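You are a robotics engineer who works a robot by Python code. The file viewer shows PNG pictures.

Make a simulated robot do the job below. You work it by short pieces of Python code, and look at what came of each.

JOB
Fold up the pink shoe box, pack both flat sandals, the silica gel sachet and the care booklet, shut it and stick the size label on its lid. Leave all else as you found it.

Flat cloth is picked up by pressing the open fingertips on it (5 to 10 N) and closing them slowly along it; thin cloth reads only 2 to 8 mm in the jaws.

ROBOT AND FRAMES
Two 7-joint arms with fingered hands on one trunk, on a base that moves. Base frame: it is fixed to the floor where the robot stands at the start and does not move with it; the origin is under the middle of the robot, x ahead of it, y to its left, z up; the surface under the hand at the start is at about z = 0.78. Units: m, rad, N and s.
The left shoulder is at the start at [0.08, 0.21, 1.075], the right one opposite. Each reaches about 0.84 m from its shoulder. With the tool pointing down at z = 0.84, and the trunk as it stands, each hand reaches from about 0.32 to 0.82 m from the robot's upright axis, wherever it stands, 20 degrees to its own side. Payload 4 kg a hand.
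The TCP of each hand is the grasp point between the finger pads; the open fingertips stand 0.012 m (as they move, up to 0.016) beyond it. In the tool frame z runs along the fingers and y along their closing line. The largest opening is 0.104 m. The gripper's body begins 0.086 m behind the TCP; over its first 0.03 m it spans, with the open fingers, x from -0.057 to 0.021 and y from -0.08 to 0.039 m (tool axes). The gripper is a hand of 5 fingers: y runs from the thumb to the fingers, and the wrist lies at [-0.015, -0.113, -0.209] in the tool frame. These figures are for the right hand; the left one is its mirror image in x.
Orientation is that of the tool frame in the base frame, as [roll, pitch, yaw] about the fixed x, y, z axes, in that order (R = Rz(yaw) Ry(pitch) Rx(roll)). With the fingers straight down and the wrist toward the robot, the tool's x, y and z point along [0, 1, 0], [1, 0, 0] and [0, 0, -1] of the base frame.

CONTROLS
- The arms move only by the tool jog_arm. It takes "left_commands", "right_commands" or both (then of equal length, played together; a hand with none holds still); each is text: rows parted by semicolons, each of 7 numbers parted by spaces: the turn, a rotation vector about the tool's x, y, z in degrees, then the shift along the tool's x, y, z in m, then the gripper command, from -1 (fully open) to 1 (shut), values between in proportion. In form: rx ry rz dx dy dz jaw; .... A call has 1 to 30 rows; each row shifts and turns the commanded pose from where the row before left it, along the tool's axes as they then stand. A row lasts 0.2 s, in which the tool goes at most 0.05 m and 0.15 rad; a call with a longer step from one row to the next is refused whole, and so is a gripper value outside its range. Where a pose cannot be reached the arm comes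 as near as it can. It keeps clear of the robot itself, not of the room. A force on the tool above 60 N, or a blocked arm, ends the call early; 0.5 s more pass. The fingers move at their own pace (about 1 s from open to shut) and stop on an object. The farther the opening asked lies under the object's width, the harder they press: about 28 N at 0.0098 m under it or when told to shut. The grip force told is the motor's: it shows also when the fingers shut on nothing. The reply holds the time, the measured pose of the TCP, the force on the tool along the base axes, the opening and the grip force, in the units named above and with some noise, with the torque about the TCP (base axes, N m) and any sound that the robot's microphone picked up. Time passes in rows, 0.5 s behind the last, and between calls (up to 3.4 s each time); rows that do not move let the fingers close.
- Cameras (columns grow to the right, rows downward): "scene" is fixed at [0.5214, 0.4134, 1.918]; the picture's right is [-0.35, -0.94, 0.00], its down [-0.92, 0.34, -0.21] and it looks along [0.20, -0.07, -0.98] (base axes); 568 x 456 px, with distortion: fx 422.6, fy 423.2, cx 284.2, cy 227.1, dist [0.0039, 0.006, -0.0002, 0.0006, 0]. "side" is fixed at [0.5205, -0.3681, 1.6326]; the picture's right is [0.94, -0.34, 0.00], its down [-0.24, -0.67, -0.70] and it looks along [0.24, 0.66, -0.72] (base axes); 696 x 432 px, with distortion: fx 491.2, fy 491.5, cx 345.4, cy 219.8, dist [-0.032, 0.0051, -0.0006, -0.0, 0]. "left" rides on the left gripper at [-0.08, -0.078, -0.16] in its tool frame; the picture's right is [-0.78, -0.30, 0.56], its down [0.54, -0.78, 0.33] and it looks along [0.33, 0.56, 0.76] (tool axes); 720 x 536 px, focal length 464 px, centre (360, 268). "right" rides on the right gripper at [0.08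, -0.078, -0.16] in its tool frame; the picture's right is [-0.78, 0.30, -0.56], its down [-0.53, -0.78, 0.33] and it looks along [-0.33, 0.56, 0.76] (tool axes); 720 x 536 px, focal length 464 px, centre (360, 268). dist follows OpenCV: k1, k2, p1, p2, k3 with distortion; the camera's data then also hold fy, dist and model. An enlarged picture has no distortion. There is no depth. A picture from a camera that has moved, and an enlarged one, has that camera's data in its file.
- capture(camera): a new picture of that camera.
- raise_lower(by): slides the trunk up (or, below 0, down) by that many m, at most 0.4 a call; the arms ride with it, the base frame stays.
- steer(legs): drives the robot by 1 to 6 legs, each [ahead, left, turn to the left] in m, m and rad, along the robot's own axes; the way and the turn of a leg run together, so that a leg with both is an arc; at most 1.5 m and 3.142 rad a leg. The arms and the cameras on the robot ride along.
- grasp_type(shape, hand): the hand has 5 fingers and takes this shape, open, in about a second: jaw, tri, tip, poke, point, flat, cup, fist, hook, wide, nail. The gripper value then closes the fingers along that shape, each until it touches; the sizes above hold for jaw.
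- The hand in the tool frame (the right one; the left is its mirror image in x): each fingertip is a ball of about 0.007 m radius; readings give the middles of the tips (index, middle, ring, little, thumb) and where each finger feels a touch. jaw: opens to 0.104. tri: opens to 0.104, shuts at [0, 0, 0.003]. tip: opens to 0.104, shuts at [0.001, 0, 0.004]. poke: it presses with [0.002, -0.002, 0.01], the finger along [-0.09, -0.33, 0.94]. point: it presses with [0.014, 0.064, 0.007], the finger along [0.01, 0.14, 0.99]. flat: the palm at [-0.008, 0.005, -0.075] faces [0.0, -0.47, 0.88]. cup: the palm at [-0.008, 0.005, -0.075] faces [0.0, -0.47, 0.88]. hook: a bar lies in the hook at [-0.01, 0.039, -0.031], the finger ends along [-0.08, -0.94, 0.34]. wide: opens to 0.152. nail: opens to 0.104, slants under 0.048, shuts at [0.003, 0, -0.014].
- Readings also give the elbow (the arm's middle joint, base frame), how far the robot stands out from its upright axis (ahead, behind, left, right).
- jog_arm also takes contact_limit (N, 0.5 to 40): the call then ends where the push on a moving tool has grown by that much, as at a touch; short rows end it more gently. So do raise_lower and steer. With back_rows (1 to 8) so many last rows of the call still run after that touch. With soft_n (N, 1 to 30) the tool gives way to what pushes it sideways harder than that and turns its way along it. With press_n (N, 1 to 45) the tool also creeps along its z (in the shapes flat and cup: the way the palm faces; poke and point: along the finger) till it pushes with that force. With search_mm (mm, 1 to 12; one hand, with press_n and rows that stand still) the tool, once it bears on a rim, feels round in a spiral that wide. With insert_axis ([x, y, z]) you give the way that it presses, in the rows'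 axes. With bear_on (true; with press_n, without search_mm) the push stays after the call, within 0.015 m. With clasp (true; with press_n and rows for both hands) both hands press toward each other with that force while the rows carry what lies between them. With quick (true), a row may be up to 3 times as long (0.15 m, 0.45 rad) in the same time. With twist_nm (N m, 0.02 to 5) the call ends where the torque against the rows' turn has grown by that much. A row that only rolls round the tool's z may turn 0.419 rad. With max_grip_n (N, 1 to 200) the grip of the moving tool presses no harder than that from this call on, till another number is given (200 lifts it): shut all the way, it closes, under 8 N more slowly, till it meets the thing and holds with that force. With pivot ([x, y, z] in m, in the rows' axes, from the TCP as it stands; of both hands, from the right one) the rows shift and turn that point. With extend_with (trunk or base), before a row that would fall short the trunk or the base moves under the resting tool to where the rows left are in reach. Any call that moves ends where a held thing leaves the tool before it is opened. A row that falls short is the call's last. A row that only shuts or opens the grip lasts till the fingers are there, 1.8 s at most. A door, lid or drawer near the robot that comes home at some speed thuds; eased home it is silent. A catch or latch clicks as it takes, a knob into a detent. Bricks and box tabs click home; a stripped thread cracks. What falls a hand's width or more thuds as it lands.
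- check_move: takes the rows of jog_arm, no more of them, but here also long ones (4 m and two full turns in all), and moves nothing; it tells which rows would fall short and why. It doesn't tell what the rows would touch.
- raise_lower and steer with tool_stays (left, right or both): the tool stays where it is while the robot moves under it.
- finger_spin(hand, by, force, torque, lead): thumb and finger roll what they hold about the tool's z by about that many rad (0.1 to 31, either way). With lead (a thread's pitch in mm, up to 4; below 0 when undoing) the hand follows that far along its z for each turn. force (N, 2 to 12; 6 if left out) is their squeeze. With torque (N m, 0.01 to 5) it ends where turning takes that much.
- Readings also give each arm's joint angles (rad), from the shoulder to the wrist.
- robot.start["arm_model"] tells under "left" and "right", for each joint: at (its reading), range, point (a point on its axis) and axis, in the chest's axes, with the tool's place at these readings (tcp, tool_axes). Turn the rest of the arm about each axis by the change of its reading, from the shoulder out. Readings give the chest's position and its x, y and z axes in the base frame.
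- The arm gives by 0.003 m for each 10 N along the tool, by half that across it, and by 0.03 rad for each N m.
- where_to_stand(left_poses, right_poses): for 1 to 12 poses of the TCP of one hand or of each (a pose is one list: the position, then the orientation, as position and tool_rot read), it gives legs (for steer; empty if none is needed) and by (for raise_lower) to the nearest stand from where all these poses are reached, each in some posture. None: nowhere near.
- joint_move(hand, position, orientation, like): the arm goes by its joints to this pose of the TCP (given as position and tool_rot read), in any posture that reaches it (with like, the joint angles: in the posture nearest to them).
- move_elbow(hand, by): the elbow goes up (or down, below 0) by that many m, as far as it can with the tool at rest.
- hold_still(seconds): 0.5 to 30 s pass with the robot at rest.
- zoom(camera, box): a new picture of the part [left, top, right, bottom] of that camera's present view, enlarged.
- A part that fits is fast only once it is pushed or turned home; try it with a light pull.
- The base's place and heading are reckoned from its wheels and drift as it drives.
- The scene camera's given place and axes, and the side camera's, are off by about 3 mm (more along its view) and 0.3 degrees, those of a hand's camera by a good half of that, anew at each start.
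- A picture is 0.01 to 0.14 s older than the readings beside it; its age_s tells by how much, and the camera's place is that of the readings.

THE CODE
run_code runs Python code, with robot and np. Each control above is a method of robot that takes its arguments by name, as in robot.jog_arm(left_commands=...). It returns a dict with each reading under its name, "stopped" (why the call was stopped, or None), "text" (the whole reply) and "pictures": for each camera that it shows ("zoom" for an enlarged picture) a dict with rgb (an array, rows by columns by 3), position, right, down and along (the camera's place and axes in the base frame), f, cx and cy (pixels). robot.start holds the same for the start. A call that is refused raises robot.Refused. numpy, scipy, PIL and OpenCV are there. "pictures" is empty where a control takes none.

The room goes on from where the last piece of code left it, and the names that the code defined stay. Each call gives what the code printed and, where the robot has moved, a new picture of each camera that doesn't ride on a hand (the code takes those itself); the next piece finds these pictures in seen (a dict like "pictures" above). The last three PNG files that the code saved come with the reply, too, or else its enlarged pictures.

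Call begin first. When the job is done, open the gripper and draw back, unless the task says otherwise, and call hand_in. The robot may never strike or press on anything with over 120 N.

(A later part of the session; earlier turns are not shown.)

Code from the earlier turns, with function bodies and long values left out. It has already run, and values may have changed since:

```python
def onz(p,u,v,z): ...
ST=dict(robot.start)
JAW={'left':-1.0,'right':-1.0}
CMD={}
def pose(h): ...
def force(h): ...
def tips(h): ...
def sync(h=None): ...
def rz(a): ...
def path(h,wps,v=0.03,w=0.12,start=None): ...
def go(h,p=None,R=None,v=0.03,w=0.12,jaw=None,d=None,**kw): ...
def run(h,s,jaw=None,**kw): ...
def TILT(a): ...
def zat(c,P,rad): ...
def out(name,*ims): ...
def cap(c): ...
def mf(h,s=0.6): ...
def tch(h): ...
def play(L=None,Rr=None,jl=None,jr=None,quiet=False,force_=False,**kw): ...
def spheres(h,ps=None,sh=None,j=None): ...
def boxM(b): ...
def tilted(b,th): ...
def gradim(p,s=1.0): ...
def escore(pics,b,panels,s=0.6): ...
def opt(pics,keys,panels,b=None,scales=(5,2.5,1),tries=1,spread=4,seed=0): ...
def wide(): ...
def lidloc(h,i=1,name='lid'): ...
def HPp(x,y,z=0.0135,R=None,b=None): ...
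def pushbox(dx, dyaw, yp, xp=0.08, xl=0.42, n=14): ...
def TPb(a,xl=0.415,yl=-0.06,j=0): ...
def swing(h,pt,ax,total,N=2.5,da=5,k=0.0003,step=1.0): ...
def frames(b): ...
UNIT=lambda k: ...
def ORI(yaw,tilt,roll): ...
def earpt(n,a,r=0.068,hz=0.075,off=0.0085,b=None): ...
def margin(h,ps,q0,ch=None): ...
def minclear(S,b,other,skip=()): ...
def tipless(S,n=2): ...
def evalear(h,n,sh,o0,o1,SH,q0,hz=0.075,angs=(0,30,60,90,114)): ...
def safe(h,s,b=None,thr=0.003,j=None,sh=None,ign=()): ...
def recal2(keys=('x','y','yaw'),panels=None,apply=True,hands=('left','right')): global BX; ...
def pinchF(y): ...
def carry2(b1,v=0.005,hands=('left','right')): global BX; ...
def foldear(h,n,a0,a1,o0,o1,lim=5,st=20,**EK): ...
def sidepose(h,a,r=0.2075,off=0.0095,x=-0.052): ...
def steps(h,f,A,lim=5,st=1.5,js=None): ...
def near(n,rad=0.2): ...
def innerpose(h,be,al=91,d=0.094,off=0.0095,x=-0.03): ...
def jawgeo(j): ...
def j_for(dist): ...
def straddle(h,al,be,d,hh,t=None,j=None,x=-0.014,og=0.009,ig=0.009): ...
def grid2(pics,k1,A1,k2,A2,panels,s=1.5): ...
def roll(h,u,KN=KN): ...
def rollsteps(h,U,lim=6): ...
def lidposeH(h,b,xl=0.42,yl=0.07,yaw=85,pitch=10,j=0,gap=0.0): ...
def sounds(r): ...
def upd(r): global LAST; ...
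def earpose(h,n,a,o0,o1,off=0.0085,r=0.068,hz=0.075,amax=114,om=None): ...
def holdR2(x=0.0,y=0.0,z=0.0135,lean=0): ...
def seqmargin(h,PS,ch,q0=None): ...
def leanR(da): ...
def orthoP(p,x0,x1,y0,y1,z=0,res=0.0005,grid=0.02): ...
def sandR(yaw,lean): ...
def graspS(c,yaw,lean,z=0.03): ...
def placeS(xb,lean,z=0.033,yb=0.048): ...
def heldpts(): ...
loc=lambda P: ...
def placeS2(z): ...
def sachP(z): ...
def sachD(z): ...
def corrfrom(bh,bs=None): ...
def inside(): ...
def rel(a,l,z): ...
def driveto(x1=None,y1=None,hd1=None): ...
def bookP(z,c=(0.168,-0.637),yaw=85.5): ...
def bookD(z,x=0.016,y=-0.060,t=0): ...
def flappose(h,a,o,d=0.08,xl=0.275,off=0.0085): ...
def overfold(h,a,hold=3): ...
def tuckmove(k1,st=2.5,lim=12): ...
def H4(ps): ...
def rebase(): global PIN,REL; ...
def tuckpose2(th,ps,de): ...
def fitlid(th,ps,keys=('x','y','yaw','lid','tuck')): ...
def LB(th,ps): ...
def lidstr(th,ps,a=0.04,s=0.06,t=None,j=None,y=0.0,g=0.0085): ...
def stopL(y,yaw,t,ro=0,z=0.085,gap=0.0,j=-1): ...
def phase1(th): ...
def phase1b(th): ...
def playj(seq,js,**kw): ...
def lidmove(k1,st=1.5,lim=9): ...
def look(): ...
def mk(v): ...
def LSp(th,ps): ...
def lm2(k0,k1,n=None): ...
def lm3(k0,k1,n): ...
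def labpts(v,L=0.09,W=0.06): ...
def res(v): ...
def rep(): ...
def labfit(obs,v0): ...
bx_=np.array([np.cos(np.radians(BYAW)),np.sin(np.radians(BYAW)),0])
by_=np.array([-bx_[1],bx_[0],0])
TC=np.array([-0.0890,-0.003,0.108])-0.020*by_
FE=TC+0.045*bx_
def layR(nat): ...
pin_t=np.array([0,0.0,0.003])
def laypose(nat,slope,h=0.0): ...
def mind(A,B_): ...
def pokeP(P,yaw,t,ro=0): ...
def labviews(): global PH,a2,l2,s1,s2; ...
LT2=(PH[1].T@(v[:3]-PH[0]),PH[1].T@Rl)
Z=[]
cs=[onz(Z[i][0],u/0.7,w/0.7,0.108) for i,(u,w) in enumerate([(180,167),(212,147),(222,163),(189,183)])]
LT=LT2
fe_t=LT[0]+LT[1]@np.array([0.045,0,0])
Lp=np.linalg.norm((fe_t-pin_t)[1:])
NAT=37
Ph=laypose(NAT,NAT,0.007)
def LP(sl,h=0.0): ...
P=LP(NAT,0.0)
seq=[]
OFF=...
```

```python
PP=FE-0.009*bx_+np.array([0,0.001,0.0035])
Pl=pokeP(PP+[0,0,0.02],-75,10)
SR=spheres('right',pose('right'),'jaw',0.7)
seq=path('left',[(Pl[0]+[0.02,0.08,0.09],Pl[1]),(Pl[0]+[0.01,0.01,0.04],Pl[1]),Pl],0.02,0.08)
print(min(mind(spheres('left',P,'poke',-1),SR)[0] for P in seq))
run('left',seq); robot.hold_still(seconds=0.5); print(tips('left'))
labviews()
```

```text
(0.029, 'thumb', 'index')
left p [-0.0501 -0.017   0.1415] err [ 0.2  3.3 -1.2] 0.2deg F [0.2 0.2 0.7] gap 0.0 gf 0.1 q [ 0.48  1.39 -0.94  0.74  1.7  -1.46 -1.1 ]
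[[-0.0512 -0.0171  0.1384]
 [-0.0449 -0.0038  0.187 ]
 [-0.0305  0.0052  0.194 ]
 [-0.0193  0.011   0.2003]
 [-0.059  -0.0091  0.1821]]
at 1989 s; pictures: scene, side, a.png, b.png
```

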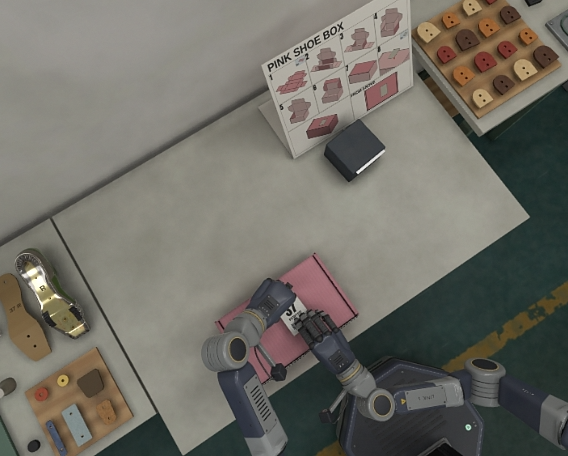

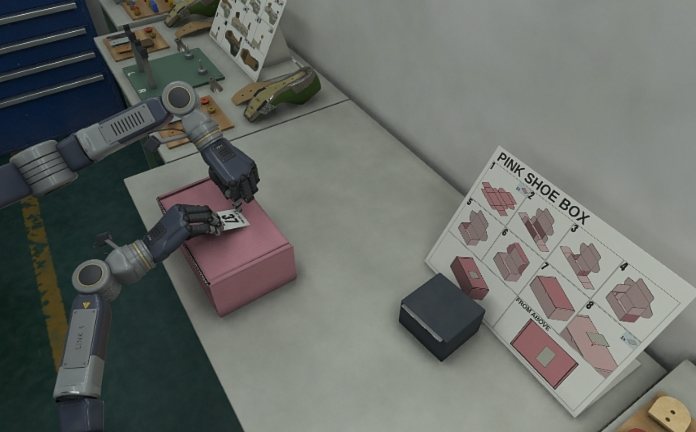

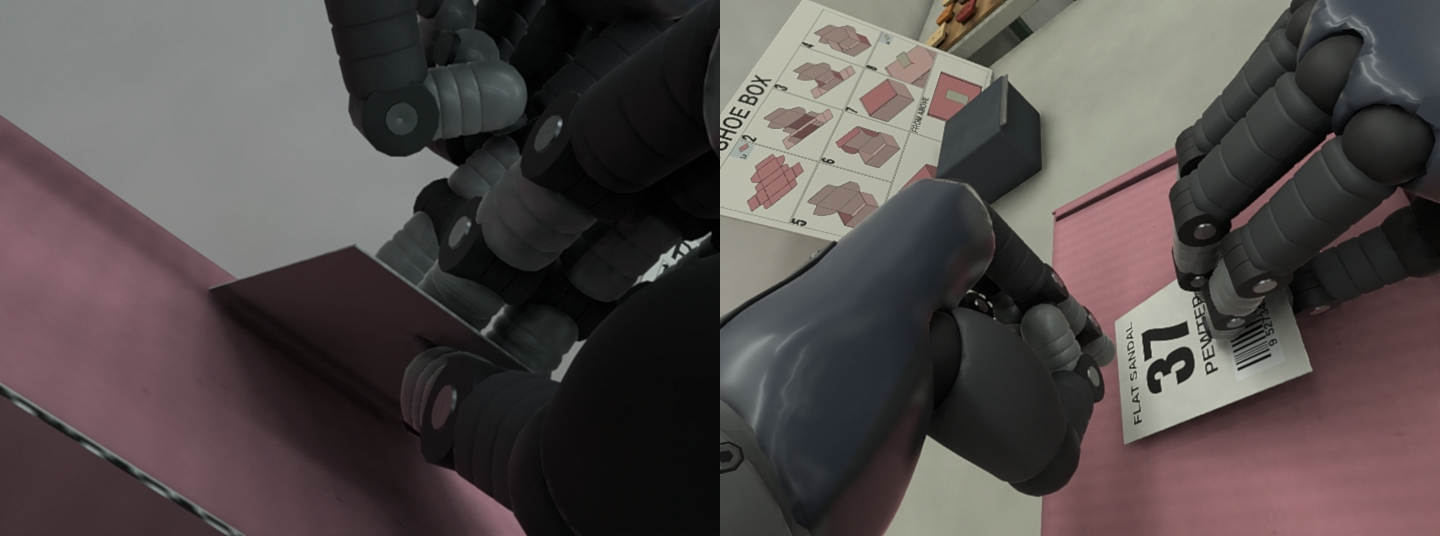

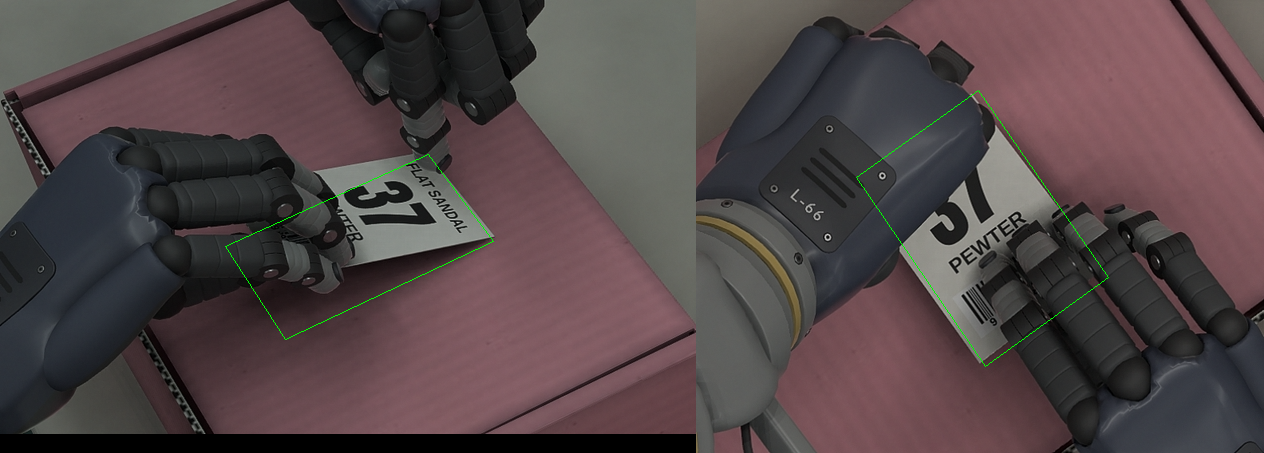

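```python
l2=cap('left'); a_=onz(l2,405,444,0.109); b_=onz(l2,395,320,0.109); print(a_,b_)
m=(a_+b_)/2
tgt=m-0.008*bx_; t0=tips('left')[0]; d=tgt-t0; d[2]=-0.013; print(d)
go('left',d=d,v=0.006); print(tips('left')[0],mf('left'))
for i in range(8):
    go('left',d=np.array([0,0,-0.0012]),v=0.003); f=mf('left'); print(tips('left')[0],f,tch('left'))
    if f[2]>1.6: break
labviews()
```

```text
[-0.0442  0.0118  0.109 ] [-0.041  -0.0496  0.109 ]
[ 0.0006 -0.0021 -0.013 ]
left p [-0.0489 -0.02    0.1308] err [0.8 2.5 1.1] 0.2deg F [-0.  -0.1 -0.4] gap 0.0 gf 0.0 q [ 0.47  1.37 -0.95  0.73  1.7  -1.44 -1.12]
[-0.0501 -0.02    0.1277] [-0.35  0.15  0.05]
left p [-0.0493 -0.0203  0.128 ] err [ 0.4  2.2 -0.5] 0.2deg F [0.3 0.5 0.4] gap 0.0 gf 0.2 q [ 0.47  1.36 -0.95  0.73  1.69 -1.44 -1.12]
[-0.0495 -0.0201  0.126 ] [-0.11 -0.23  0.02] None
left p [-0.0487 -0.0198  0.1267] err [ 1.   2.7 -0.6] 0.2deg F [ 0.1  0.2 -0.1] gap 0.0 gf 0.0 q [ 0.47  1.36 -0.95  0.73  1.69 -1.44 -1.12]
[-0.0499 -0.0198  0.1235] [ 0.13  0.09 -0.09] None
left p [-0.0479 -0.0197  0.1262] err [1.8 2.8 0.1] 0.2deg F [0.4 0.5 0.3] gap 0.0 gf 0.0 q [ 0.47  1.36 -0.95  0.73  1.69 -1.44 -1.12]
[-0.0511 -0.0193  0.1222] [ 0.09  0.17 -0.06] None
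left p [-0.0478 -0.0189  0.1252] err [1.8 3.5 0.3] 0.2deg F [-0.1  0.3  0.4] gap 0.0 gf 0.1 q [ 0.47  1.36 -0.95  0.73  1.69 -1.44 -1.13]
[-0.049 -0.019  0.122] [ 0.29  0.07 -0.08] None
left p [-0.048  -0.0196  0.1233] err [ 1.7  2.8 -0.4] 0.2deg F [ 0.3 -0.5  0.3] gap 0.0 gf 0.1 q [ 0.47  1.36 -0.95  0.73  1.69 -1.44 -1.13]
[-0.0491 -0.0197  0.1202] [-0.1   0.14 -0.09] None
left p [-0.0481 -0.0191  0.1229] err [1.6 3.4 0.4] 0.3deg F [ 0.3 -1.3  4.2] gap 0.0 gf 0.1 q [ 0.47  1.36 -0.95  0.73  1.69 -1.44 -1.13]
[-0.0497 -0.0189  0.1198] [ 0.27 -0.91  3.14] left_touch: [[-0.0053, 0.0044, 0.0113], -, -, -, -]
at 1997 s; pictures: scene, side, a.png, b.png
```

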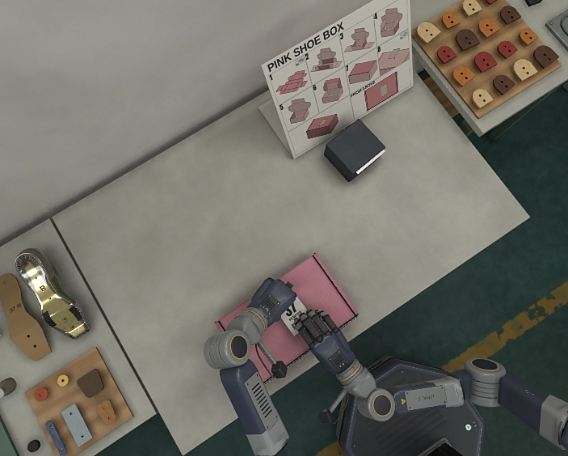

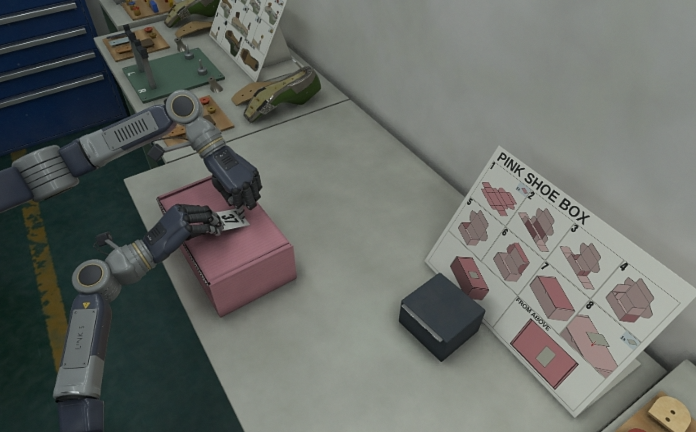

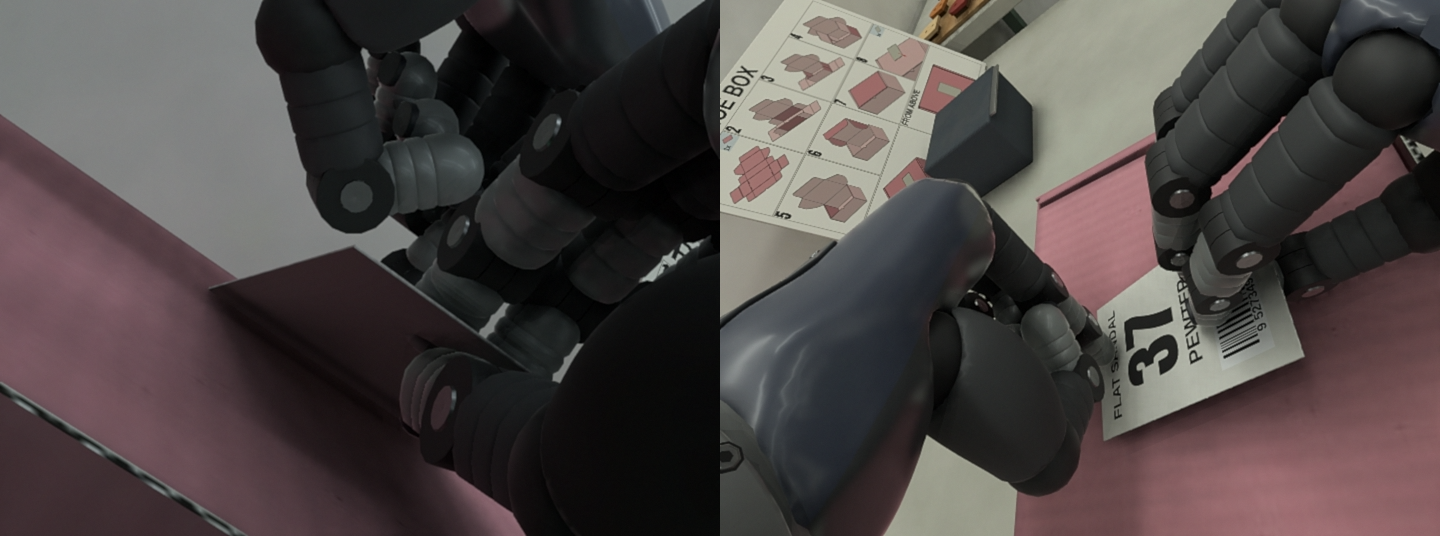

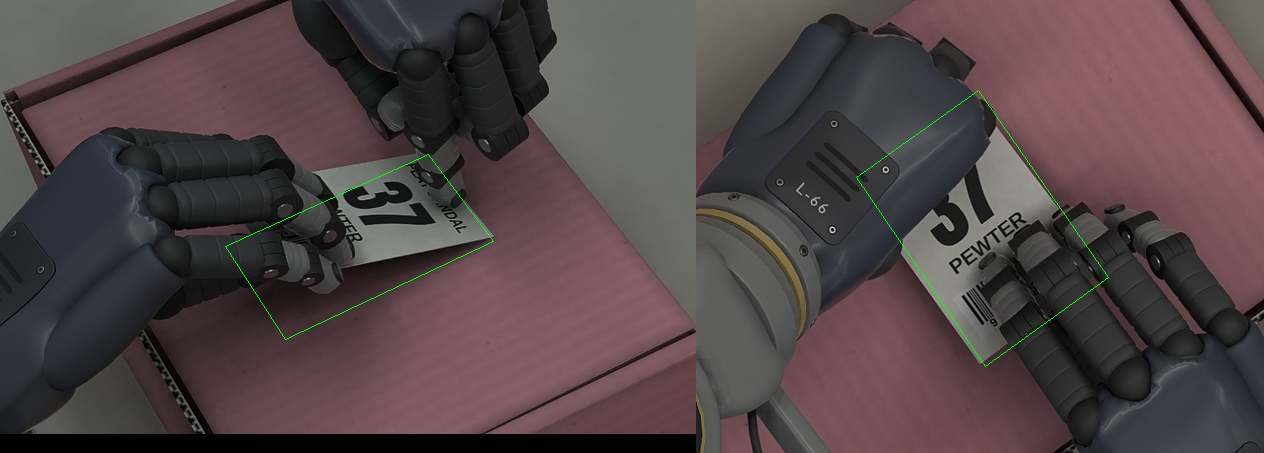

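```python
r=robot.jog_arm(left_commands=';'.join(['0 0 0 0 0 0 %g'%JAW['left']]*4),press_n=3,bear_on=True); upd(r); print(r['stopped'],force('left'),tips('left')[0])
p0,R0=CMD['right'][0].copy(),CMD['right'][1].copy()
th0=tips('right')[4].copy(); print(th0,pose('right')[1].T@(th0-pose('right')[0]))
seq=[];js=[]
for j in np.linspace(1.0,0.6,9)[1:]:
    dy=jawgeo(1.0)[1][1]-jawgeo(j)[1][1]
    dy=max(0,dy-0.001)
    seq.append((p0+R0@np.array([0,dy,0]),R0)); js.append(j)
playj(seq,js); print(ST['stopped'],tips('right')[[0,4]],tch('right'),force('left'),tips('left')[0])
labviews()
```

```text
None [1.876  0.2842 2.3   ] [-0.0504 -0.0205  0.119 ]
[-0.1142 -0.0218  0.1267] [ 0.0007 -0.0055  0.002 ]
None [[-0.0962 -0.014   0.152 ]
 [-0.1156 -0.0237  0.1223]] right_touch: [-, -, -, -, [-0.0002, -0.0127, 0.0004]] [ 1.3928 -0.7485  2.3   ] [-0.0508 -0.0207  0.1179]
at 2000 s; pictures: scene, side, a.png, b.png
```

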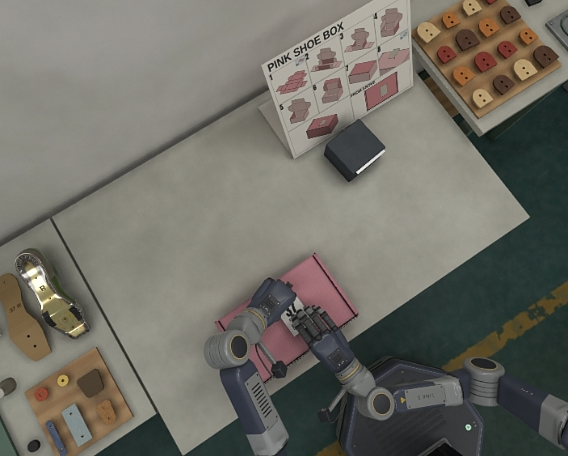

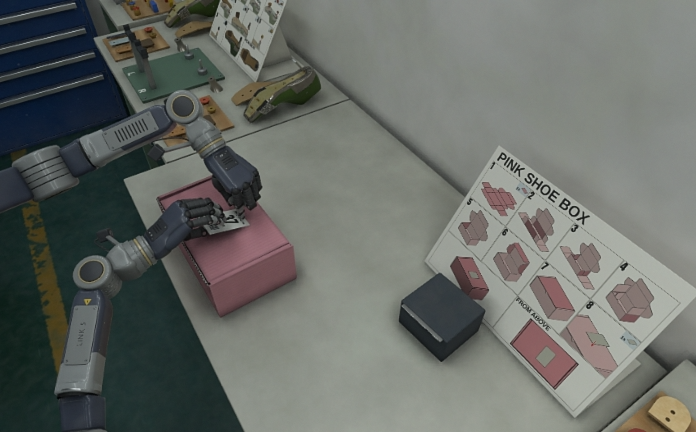

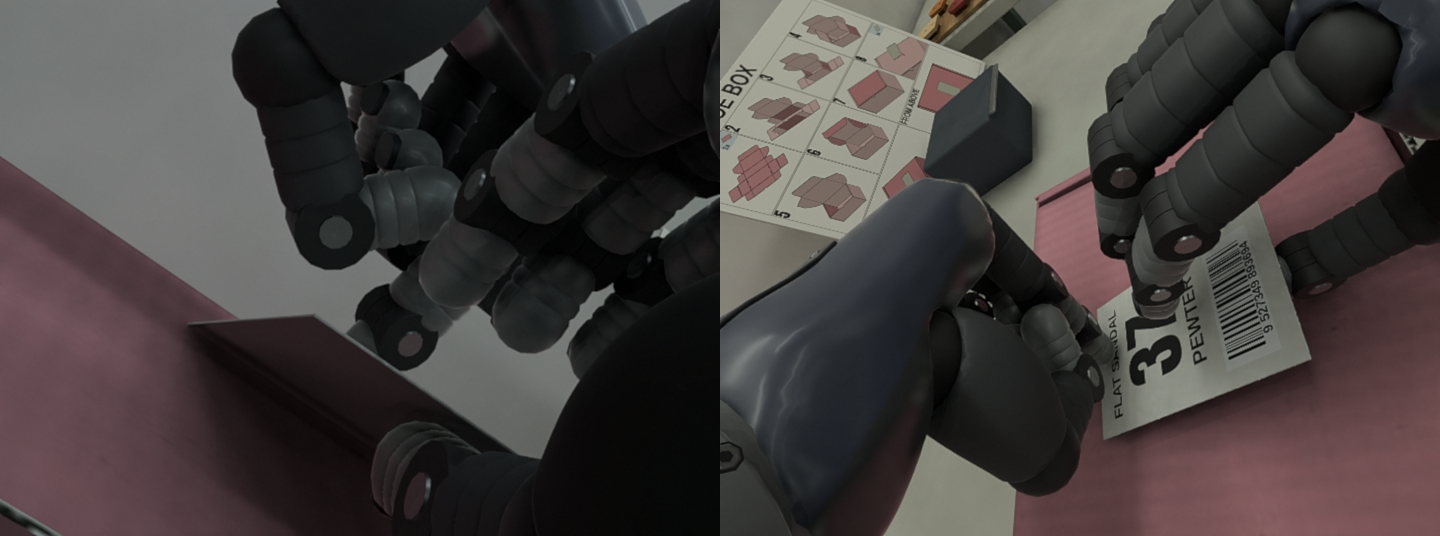

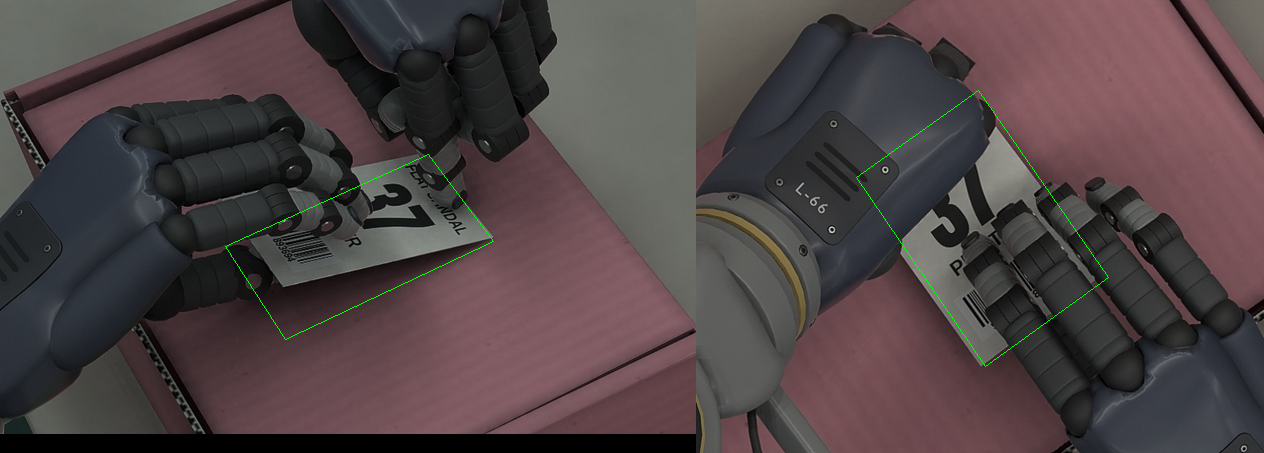

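```python
go('right',d=-0.014*bx_,v=0.002); print(tips('right')[4],tch('right'),force('left'),tips('left')[0])
go('right',d=-0.016*bx_,v=0.0015); print(tips('right')[4],tch('right'),force('left'),tips('left')[0],ST.get('heard'))
labviews()
```

```text
right p [-0.1218 -0.0234  0.1405] err [-1.  -2.5  1.4] 0.4deg F [-1.1  0.6  0.2] gap 0.0223 gf 0.1 q [-0.49  0.6  -0.62  1.36 -1.15 -0.99  1.23]
[-0.129  -0.0254  0.1224] None [-0.1118  0.5268  1.6   ] [-0.0503 -0.0208  0.1184]
right p [-0.1398 -0.0235  0.1403] err [-3.  -2.1  1.2] 0.4deg F [ 0.3 -0.1  0.2] gap 0.0223 gf 0.0 q [-0.5   0.57 -0.63  1.41 -1.17 -1.02  1.22]
[-0.147  -0.0255  0.1222] None [ 0.0303 -0.4112  2.    ] [-0.0508 -0.0213  0.1162] None
at 2005 s; pictures: scene, side, a.png, b.png
```

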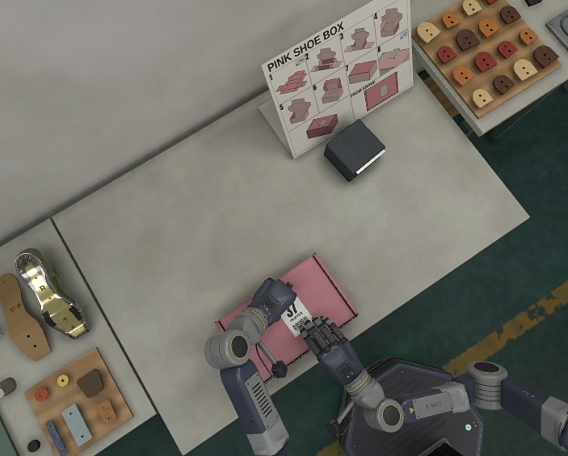

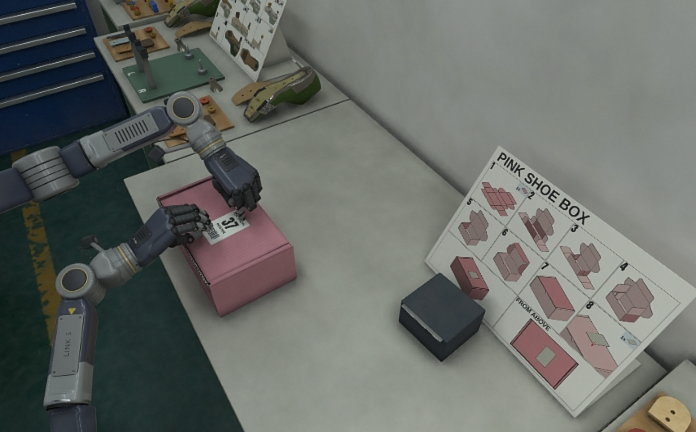

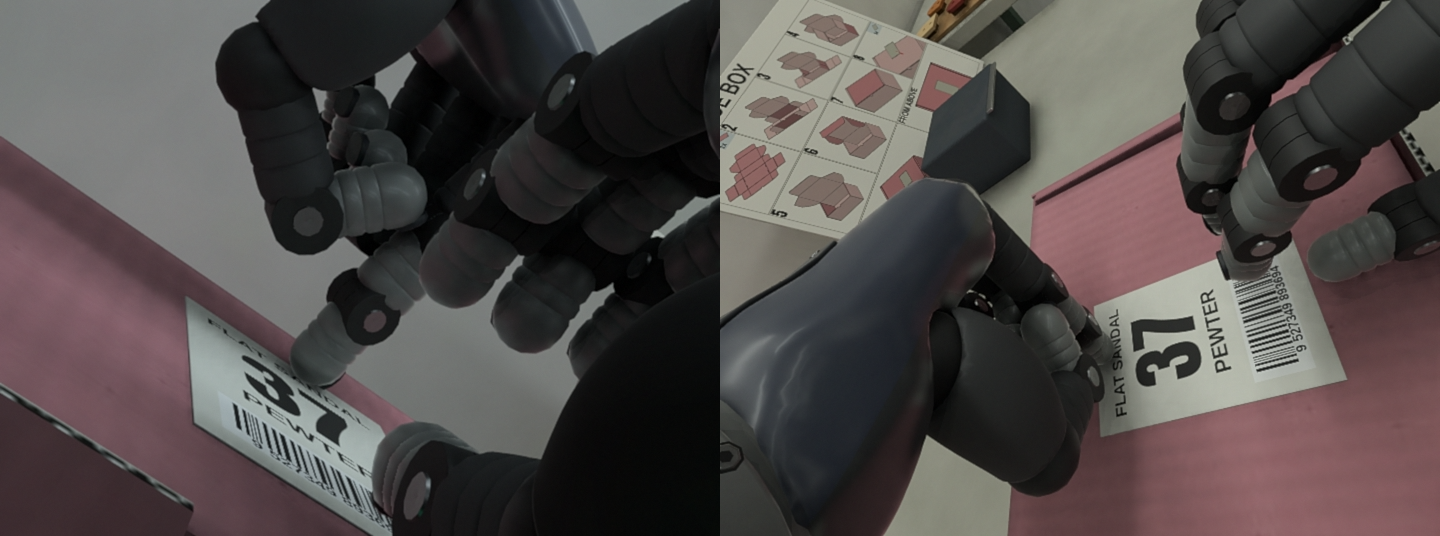

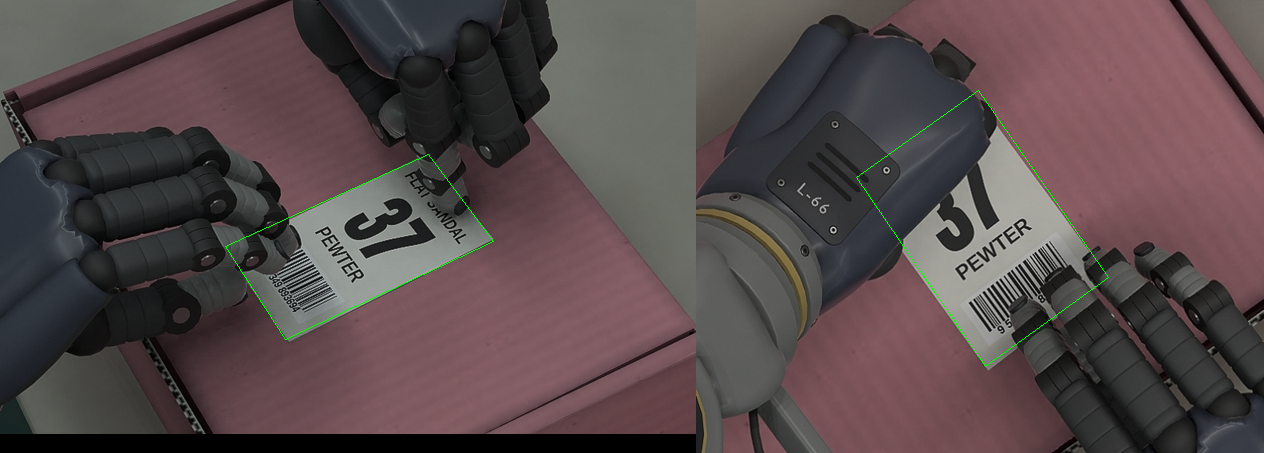

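```python
go('right',d=np.array([-0.04,0,0.03]),v=0.015)
go('right',np.array([-0.27,-0.22,0.25]),rz(0)@TILT(35),v=0.03,jaw=-1)
sync('left')
def pressat(a,b,N=6,maxsink=0.005,hold=1.0):
    P=TC+a*bx_+b*by_
    t0=tips('left')[0]
    go('left',d=np.array([0,0,max(0.0,0.123-t0[2])]),v=0.005) if t0[2]<0.121 else None
    t0=tips('left')[0]; d=P-t0; d[2]=0
    if np.linalg.norm(d)>0.002: go('left',d=d,v=0.015)
    t0=tips('left')[0]
    go('left',d=np.array([0,0,ZL(a)+0.001-t0[2]]),v=0.004)
    log=[];z0=None
    for i in range(16):
        f=mf('left'); z=tips('left')[0][2]; log.append((round(float(z),4),round(float(f[2]),1)))
        if f[2]>0.7 and z0 is None: z0=z
        if f[2]>N-0.7 or (z0 is not None and z0-z>maxsink): break
        p,R=CMD['left']; play(L=[(p+np.array([0,0,-0.0009]),R)],quiet=True)
    r=robot.hold_still(seconds=hold); upd(r)
    print((a,b),log,force('left').round(1),ST.pop('heard',None))
ZL=lambda a:0.1162-(0.037-a)*0.02
log=[]
for i in range(6):
    f=mf('left'); log.append((round(float(tips('left')[0][2]),4),round(float(f[2]),1)))
    if f[2]>5.3: break
    p,R=CMD['left']; play(L=[(p+np.array([0,0,-0.0007]),R)],quiet=True)
print(log,ST.pop('heard',None))
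robot.hold_still(seconds=1.0)
pressat(0.0,0.0,N=6,maxsink=0.004)
out('a',zat('side',np.array([-0.11,-0.07,0.11]),0.11)['rgb'],cap('left')['rgb'])
```

```text
right p [-0.1788 -0.0227  0.1701] err [-2.  -1.2  1. ] 0.4deg F [-0.1 -0.9 -0.5] gap 0.0223 gf 0.1 q [-0.55  0.55 -0.63  1.56 -1.13 -1.12  1.09]
right p [-0.272  -0.2225  0.2511] err [-2.  -2.5  1.1] 0.5deg F [ 1.   0.  -0.4] gap 0.0974 gf 0.1 q [-0.46  0.68 -0.35  2.33 -0.6  -1.88  0.29]
[(0.1141, 2.4), (0.114, 4.0), (0.114, 5.7)] None
left p [-0.0485 -0.0197  0.1231] err [ 0.9 -0.4 -2.6] 0.2deg F [-0.  -0.1 -0.1] gap 0.0 gf 0.1 q [ 0.47  1.35 -0.94  0.73  1.68 -1.44 -1.12]
left p [-0.0866 -0.021   0.1269] err [1.1 0.7 1.2] 0.2deg F [ 0.3  0.8 -0.1] gap 0.0 gf 0.2 q [ 0.58  1.28 -0.94  0.99  1.65 -1.44 -1.  ]
left p [-0.0864 -0.0209  0.1175] err [ 1.2  0.7 -0.7] 0.1deg F [ 0.1 -0.4  0.3] gap 0.0 gf 0.0 q [ 0.58  1.26 -0.95  0.99  1.64 -1.44 -1.01]
(0.0, 0.0) [(0.1146, -0.1), (0.115, 0.1), (0.1137, -0.1), (0.1134, 1.8), (0.1133, 4.1), (0.1133, 5.1), (0.1126, 6.8)] [-0.2 -0.3  9. ] None
at 2027 s; pictures: scene, side, a.png
```

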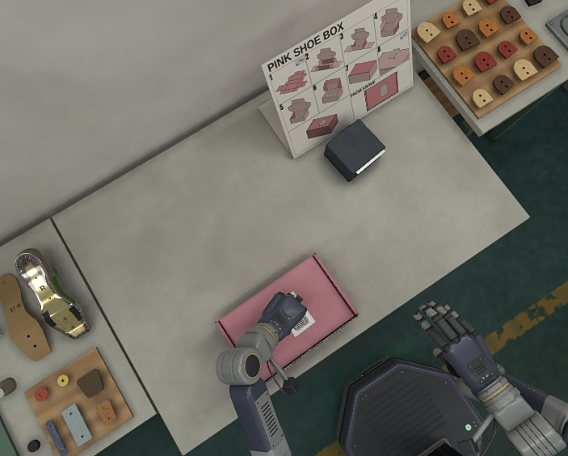

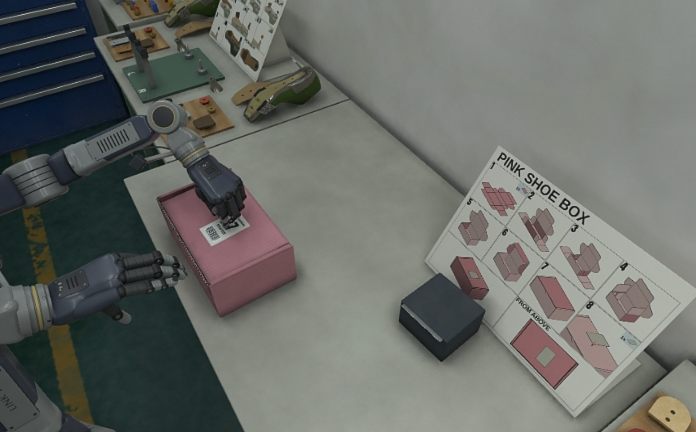

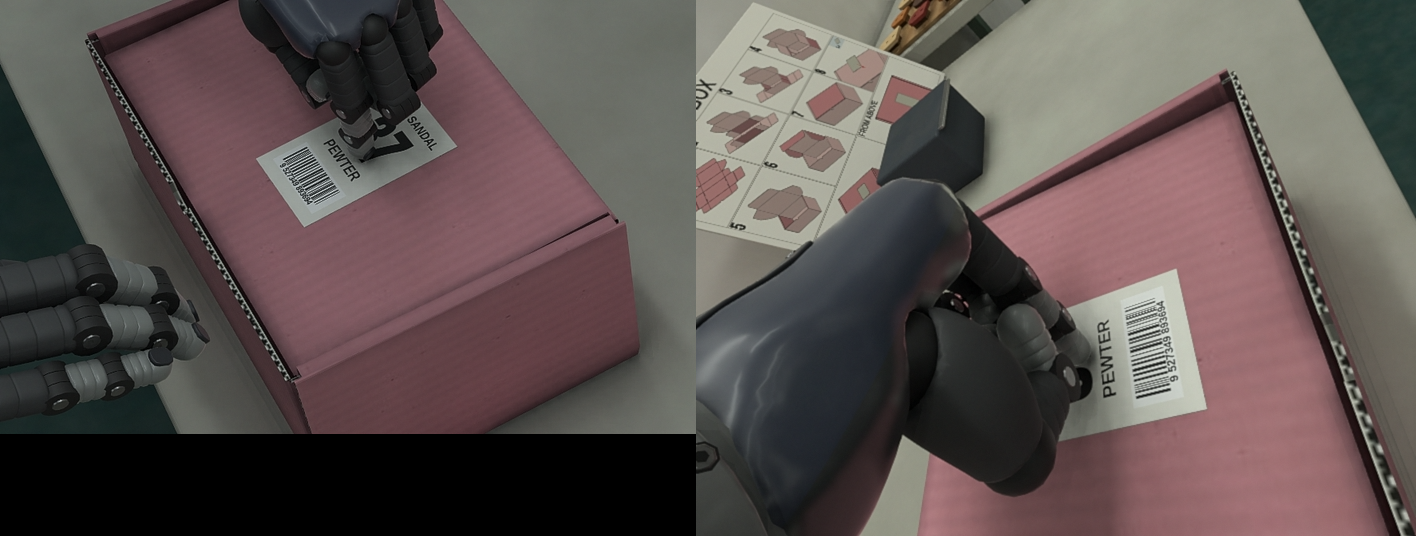

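```python
ZL=lambda a:0.1135+a*0.04
for a,b in ((0.032,0.019),(0.032,-0.019),(-0.032,-0.019),(-0.032,0.0),(-0.032,0.019)):
    pressat(a,b,N=4.5,maxsink=0.003,hold=1.0)
go('left',d=np.array([0,0,0.02]),v=0.008)
go('left',d=np.array([0,0.10,0.06]),v=0.03)
robot.hold_still(seconds=2)
labviews()
out('c',zat('side',np.array([-0.09,0.0,0.08]),0.19)['rgb'],zat('scene',np.array([-0.09,0.0,0.1]),0.19)['rgb'])
```

```text
left p [-0.0858 -0.0211  0.1249] err [1.9 0.5 1.2] 0.2deg F [0.1 0.3 0.5] gap 0.0 gf 0.0 q [ 0.58  1.28 -0.96  0.99  1.66 -1.44 -1.  ]
left p [-0.0547 -0.0011  0.1236] err [ 2.5  0.4 -0.1] 0.2deg F [-0.1 -0.1 -0.5] gap 0.0 gf 0.1 q [ 0.51  1.34 -0.92  0.75  1.68 -1.47 -1.14]
left p [-0.0543 -0.0013  0.1185] err [ 2.8  0.3 -0.2] 0.1deg F [0.8 0.1 0.1] gap 0.0 gf 0.1 q [ 0.51  1.33 -0.92  0.76  1.67 -1.46 -1.14]
(0.032, 0.019) [(0.1157, -0.3), (0.1155, 1.6), (0.1139, 2.9), (0.1146, 5.3)] [-0.9  0.3  4.5] None
left p [-0.0558 -0.0013  0.1213] err [ 1.4  0.2 -1.3] 0.2deg F [-1.1 -0.3 -0.5] gap 0.0 gf 0.2 q [ 0.51  1.34 -0.92  0.76  1.67 -1.47 -1.14]
left p [-0.054  -0.0414  0.1204] err [ 1.1 -0.2 -2.2] 0.2deg F [-0.1 -0.3 -0.7] gap 0.0 gf 0.0 q [ 0.46  1.33 -0.95  0.79  1.66 -1.41 -1.08]
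left p [-0.0536 -0.0412  0.1193] err [ 1.5  0.1 -1. ] 0.1deg F [0.9 0.4 0.5] gap 0.0 gf 0.0 q [ 0.45  1.33 -0.95  0.78  1.66 -1.4  -1.08]
(0.032, -0.019) [(0.1168, 0.3), (0.1158, 0.6), (0.1157, 2.3), (0.1146, 3.5), (0.1136, 3.6), (0.1154, 5.9)] [-2.   1.9  6.9] None
left p [-0.0525 -0.0412  0.1244] err [ 2.6  0.1 -0.2] 0.2deg F [0.4 0.2 0. ] gap 0.0 gf 0.2 q [ 0.45  1.33 -0.94  0.78  1.66 -1.41 -1.07]
left p [-0.1197 -0.0394  0.124 ] err [ 0.5  0.8 -0.6] 0.1deg F [-1.1 -0.1 -0.1] gap 0.0 gf 0.0 q [ 0.64  1.22 -0.98  1.19  1.63 -1.41 -0.88]
left p [-0.1184 -0.0399  0.1156] err [ 1.8  0.2 -1.5] 0.1deg F [ 0.2 -0.2  0.5] gap 0.0 gf 0.0 q [ 0.64  1.2  -0.98  1.19  1.62 -1.4  -0.89]
(-0.032, -0.019) [(0.1123, -0.1), (0.1123, 0.1), (0.1126, -0.2), (0.1109, 0.3), (0.1119, 2.8), (0.1105, 5.2)] [-0.4  0.2  5.2] None
left p [-0.1175 -0.0387  0.1248] err [ 2.6  1.5 -0.3] 0.3deg F [ 0.3 -1.  -0.4] gap 0.0 gf 0.1 q [ 0.64  1.21 -0.97  1.19  1.62 -1.42 -0.88]
left p [-0.1203 -0.023   0.1245] err [ 1.   0.6 -0.6] 0.2deg F [-0.8 -0.3 -0.5] gap 0.0 gf 0.0 q [ 0.67  1.23 -0.98  1.18  1.65 -1.43 -0.91]
left p [-0.1197 -0.0225  0.1147] err [ 1.6  1.  -1.4] 0.3deg F [ 0.7 -0.   0.1] gap 0.0 gf 0.0 q [ 0.68  1.21 -0.99  1.18  1.64 -1.43 -0.92]
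(-0.032, 0.0) [(0.112, -0.1), (0.1115, 0.1), (0.1114, 0.0), (0.11, 3.9)] [ 0.  -1.1  3.2] None
left p [-0.1207 -0.0225  0.1236] err [ 0.6  1.1 -0.8] 0.3deg F [-0.2  0.4  0. ] gap 0.0 gf 0.0 q [ 0.67  1.22 -0.98  1.19  1.64 -1.44 -0.9 ]
left p [-0.1194 -0.0054  0.1248] err [-0.   0.6  0.4] 0.2deg F [ 0.  -0.4  0.2] gap 0.0 gf 0.0 q [ 0.7   1.22 -0.96  1.16  1.65 -1.46 -0.94]
left p [-0.1185 -0.0045  0.1156] err [ 0.9  1.5 -0.8] 0.3deg F [-0.3 -0.8  0.7] gap 0.0 gf 0.2 q [ 0.7   1.21 -0.96  1.16  1.64 -1.46 -0.96]
(-0.032, 0.019) [(0.112, 0.0), (0.1125, 0.0), (0.1109, 0.5), (0.1118, 2.2), (0.1119, 4.3)] [-0.5  2.   2.1] None
left p [-0.119  -0.0054  0.1334] err [0.4 0.6 0.6] 0.3deg F [ 0.6  0.4 -0.1] gap 0.0 gf 0.1 q [ 0.7   1.24 -0.96  1.16  1.67 -1.47 -0.93]
left p [-0.1195  0.0947  0.1931] err [-0.1  0.8  0.3] 0.3deg F [ 0.1  0.2 -0.1] gap 0.0 gf 0.0 q [ 0.78  1.4  -0.86  0.94  1.76 -1.68 -1.09]
at 2088 s; pictures: scene, side, a.png, b.png, c.png
```

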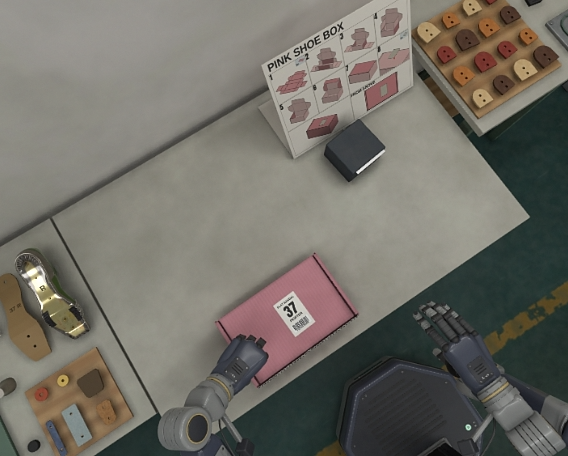

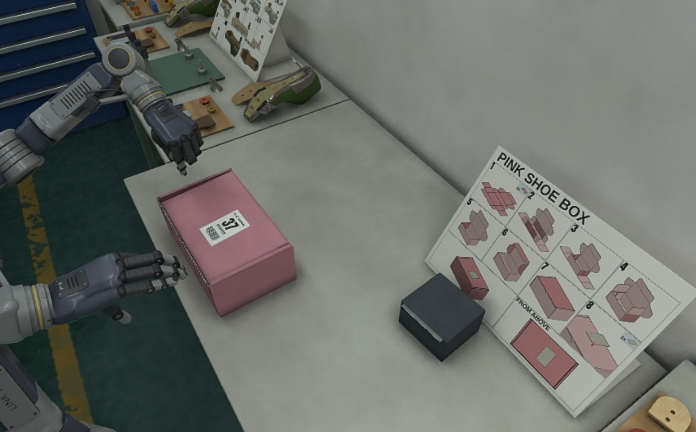

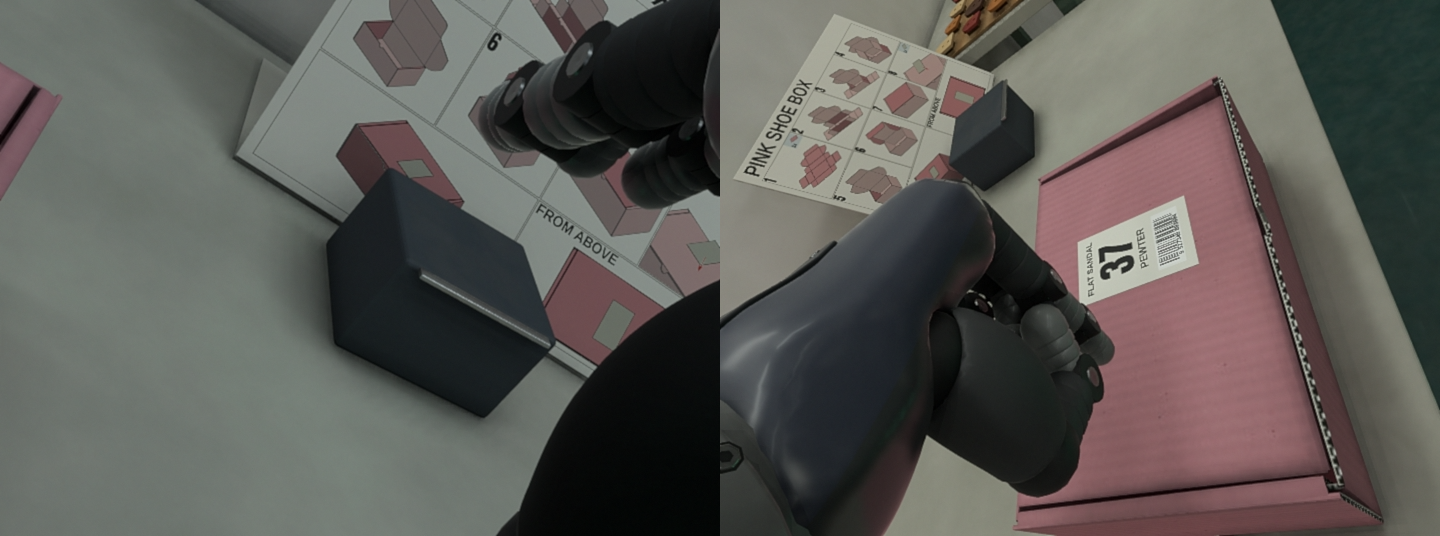

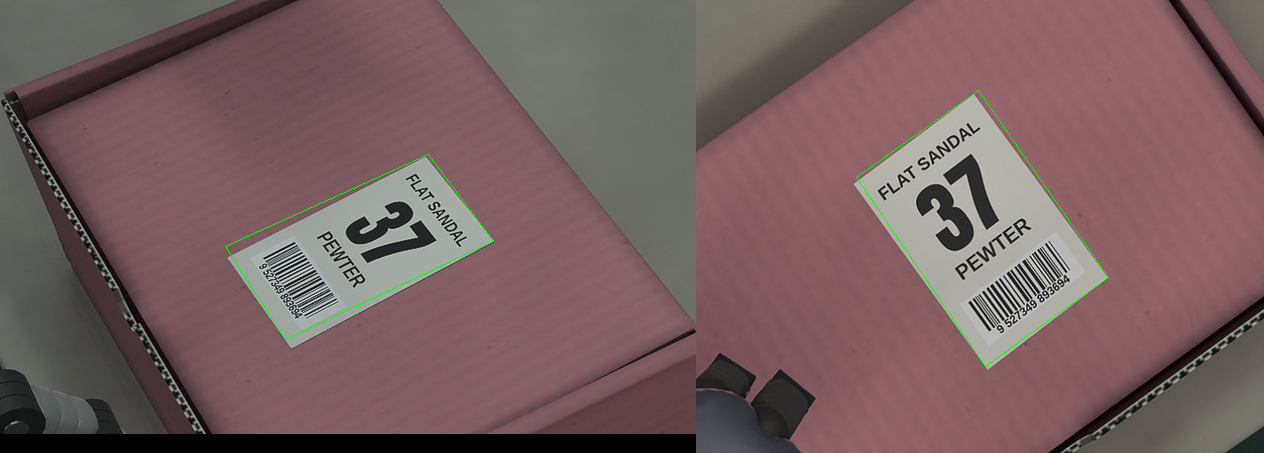

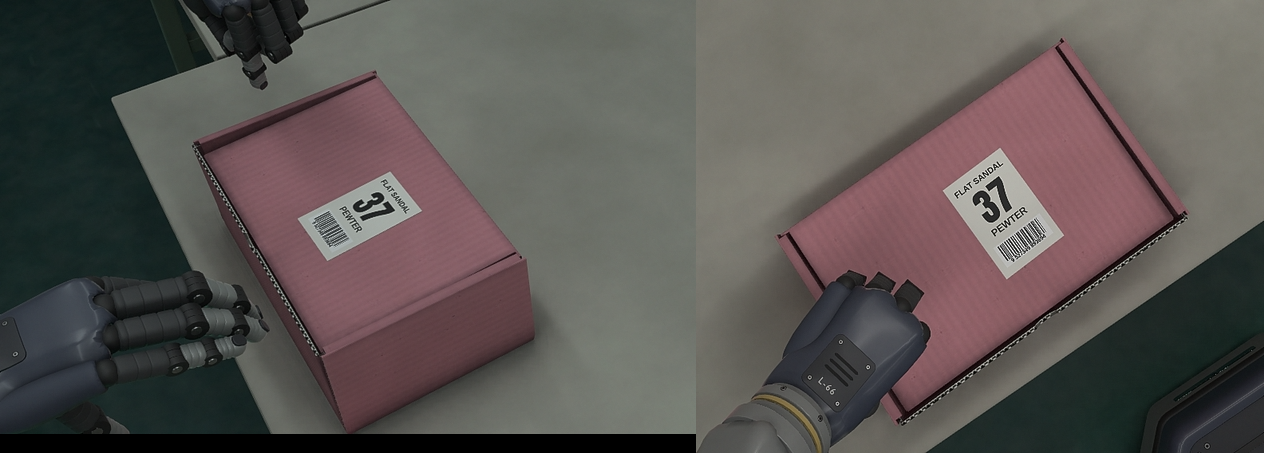

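```python
zb=zat('scene',TC,0.06); zbs=zat('side',TC,0.06)
t0=tips('left')[0]; P=TC+0.01*by_; d=P-t0; d[2]=0
go('left',d=d,v=0.03)
go('left',d=np.array([0,0,0.1175-tips('left')[0][2]]),v=0.015)
for i in range(12):
    f=mf('left')
    if f[2]>1.3: break
    p,R=CMD['left']; play(L=[(p+np.array([0,0,-0.0007]),R)],quiet=True)
print(tips('left')[0],f)
for i in range(5):
    go('left',d=-0.002*by_,v=0.002); print(tips('left')[0],mf('left'))
go('left',d=np.array([0,0,0.02]),v=0.006)
go('left',d=np.array([0,0.16,0.08]),v=0.03)
za=zat('scene',TC,0.06); zas=zat('side',TC,0.06)
out('a',zb['rgb'],za['rgb']); 
out('b',np.clip(128+2*(za['rgb'].astype(int)-zb['rgb'].astype(int)),0,255).astype(np.uint8),np.clip(128+2*(zas['rgb'].astype(int)-zbs['rgb'].astype(int)),0,255).astype(np.uint8))
```

```text
left p [-0.0865 -0.0105  0.1888] err [ 0.6  1.3 -4. ] 0.3deg F [-0.2 -0.1  1.1] gap 0.0 gf 0.1 q [ 0.57  1.4  -0.9   0.95  1.7  -1.53 -0.94]
left p [-0.0843 -0.0116  0.1217] err [ 2.7  0.3 -2.1] 0.2deg F [-0.1  0.7  0.4] gap 0.0 gf 0.1 q [ 0.59  1.27 -0.94  0.97  1.65 -1.45 -1.03]
[-0.0875 -0.0125  0.1122] [ 0.31 -0.65  1.95]
left p [-0.0851 -0.0128  0.1163] err [ 1.8  1.1 -0.5] 0.2deg F [0.7 0.4 1.9] gap 0.0 gf 0.1 q [ 0.6   1.27 -0.97  0.97  1.67 -1.43 -1.03]
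[-0.0871 -0.0118  0.1128] [0.37 0.68 2.  ]
left p [-0.0848 -0.0152  0.1164] err [ 2.1  0.7 -0.4] 0.1deg F [0.8 0.7 2.9] gap 0.0 gf 0.0 q [ 0.59  1.27 -0.97  0.97  1.67 -1.43 -1.03]
[-0.0856 -0.0175  0.1134] [ 0.13 -0.    1.51]
left p [-0.0867 -0.0168  0.1167] err [ 0.1  1.1 -0.1] 0.1deg F [0.  0.6 0.8] gap 0.0 gf 0.0 q [ 0.59  1.27 -0.97  0.98  1.67 -1.43 -1.02]
[-0.0878 -0.0193  0.1141] [-0.21 -0.17 -0.2 ]
left p [-0.0863 -0.0177  0.1161] err [ 0.5  2.2 -0.7] 0.1deg F [-0.6 -0.5  0.9] gap 0.0 gf 0.1 q [ 0.59  1.27 -0.97  0.98  1.66 -1.42 -1.02]
[-0.0891 -0.0193  0.1133] [-0.45  0.22  1.86]
left p [-0.0845 -0.0205  0.1174] err [2.2 1.4 0.6] 0.1deg F [-0.3  0.8  2.6] gap 0.0 gf 0.0 q [ 0.58  1.27 -0.97  0.98  1.66 -1.42 -1.02]
[-0.0856 -0.0214  0.115 ] [0.38 1.01 2.2 ]
left p [-0.0849 -0.021   0.1357] err [ 1.8  0.9 -1.1] 0.2deg F [ 0.3 -0.4 -0.2] gap 0.0 gf 0.1 q [ 0.58  1.3  -0.95  0.98  1.67 -1.45 -0.99]
left p [-0.085   0.1393  0.2159] err [ 1.7  1.2 -0.9] 0.2deg F [-0.2  0.1  0.3] gap 0.0 gf 0.0 q [ 0.68  1.56 -0.83  0.55  1.75 -1.78 -1.29]
at 2118 s; pictures: scene, side, a.png, b.png
```

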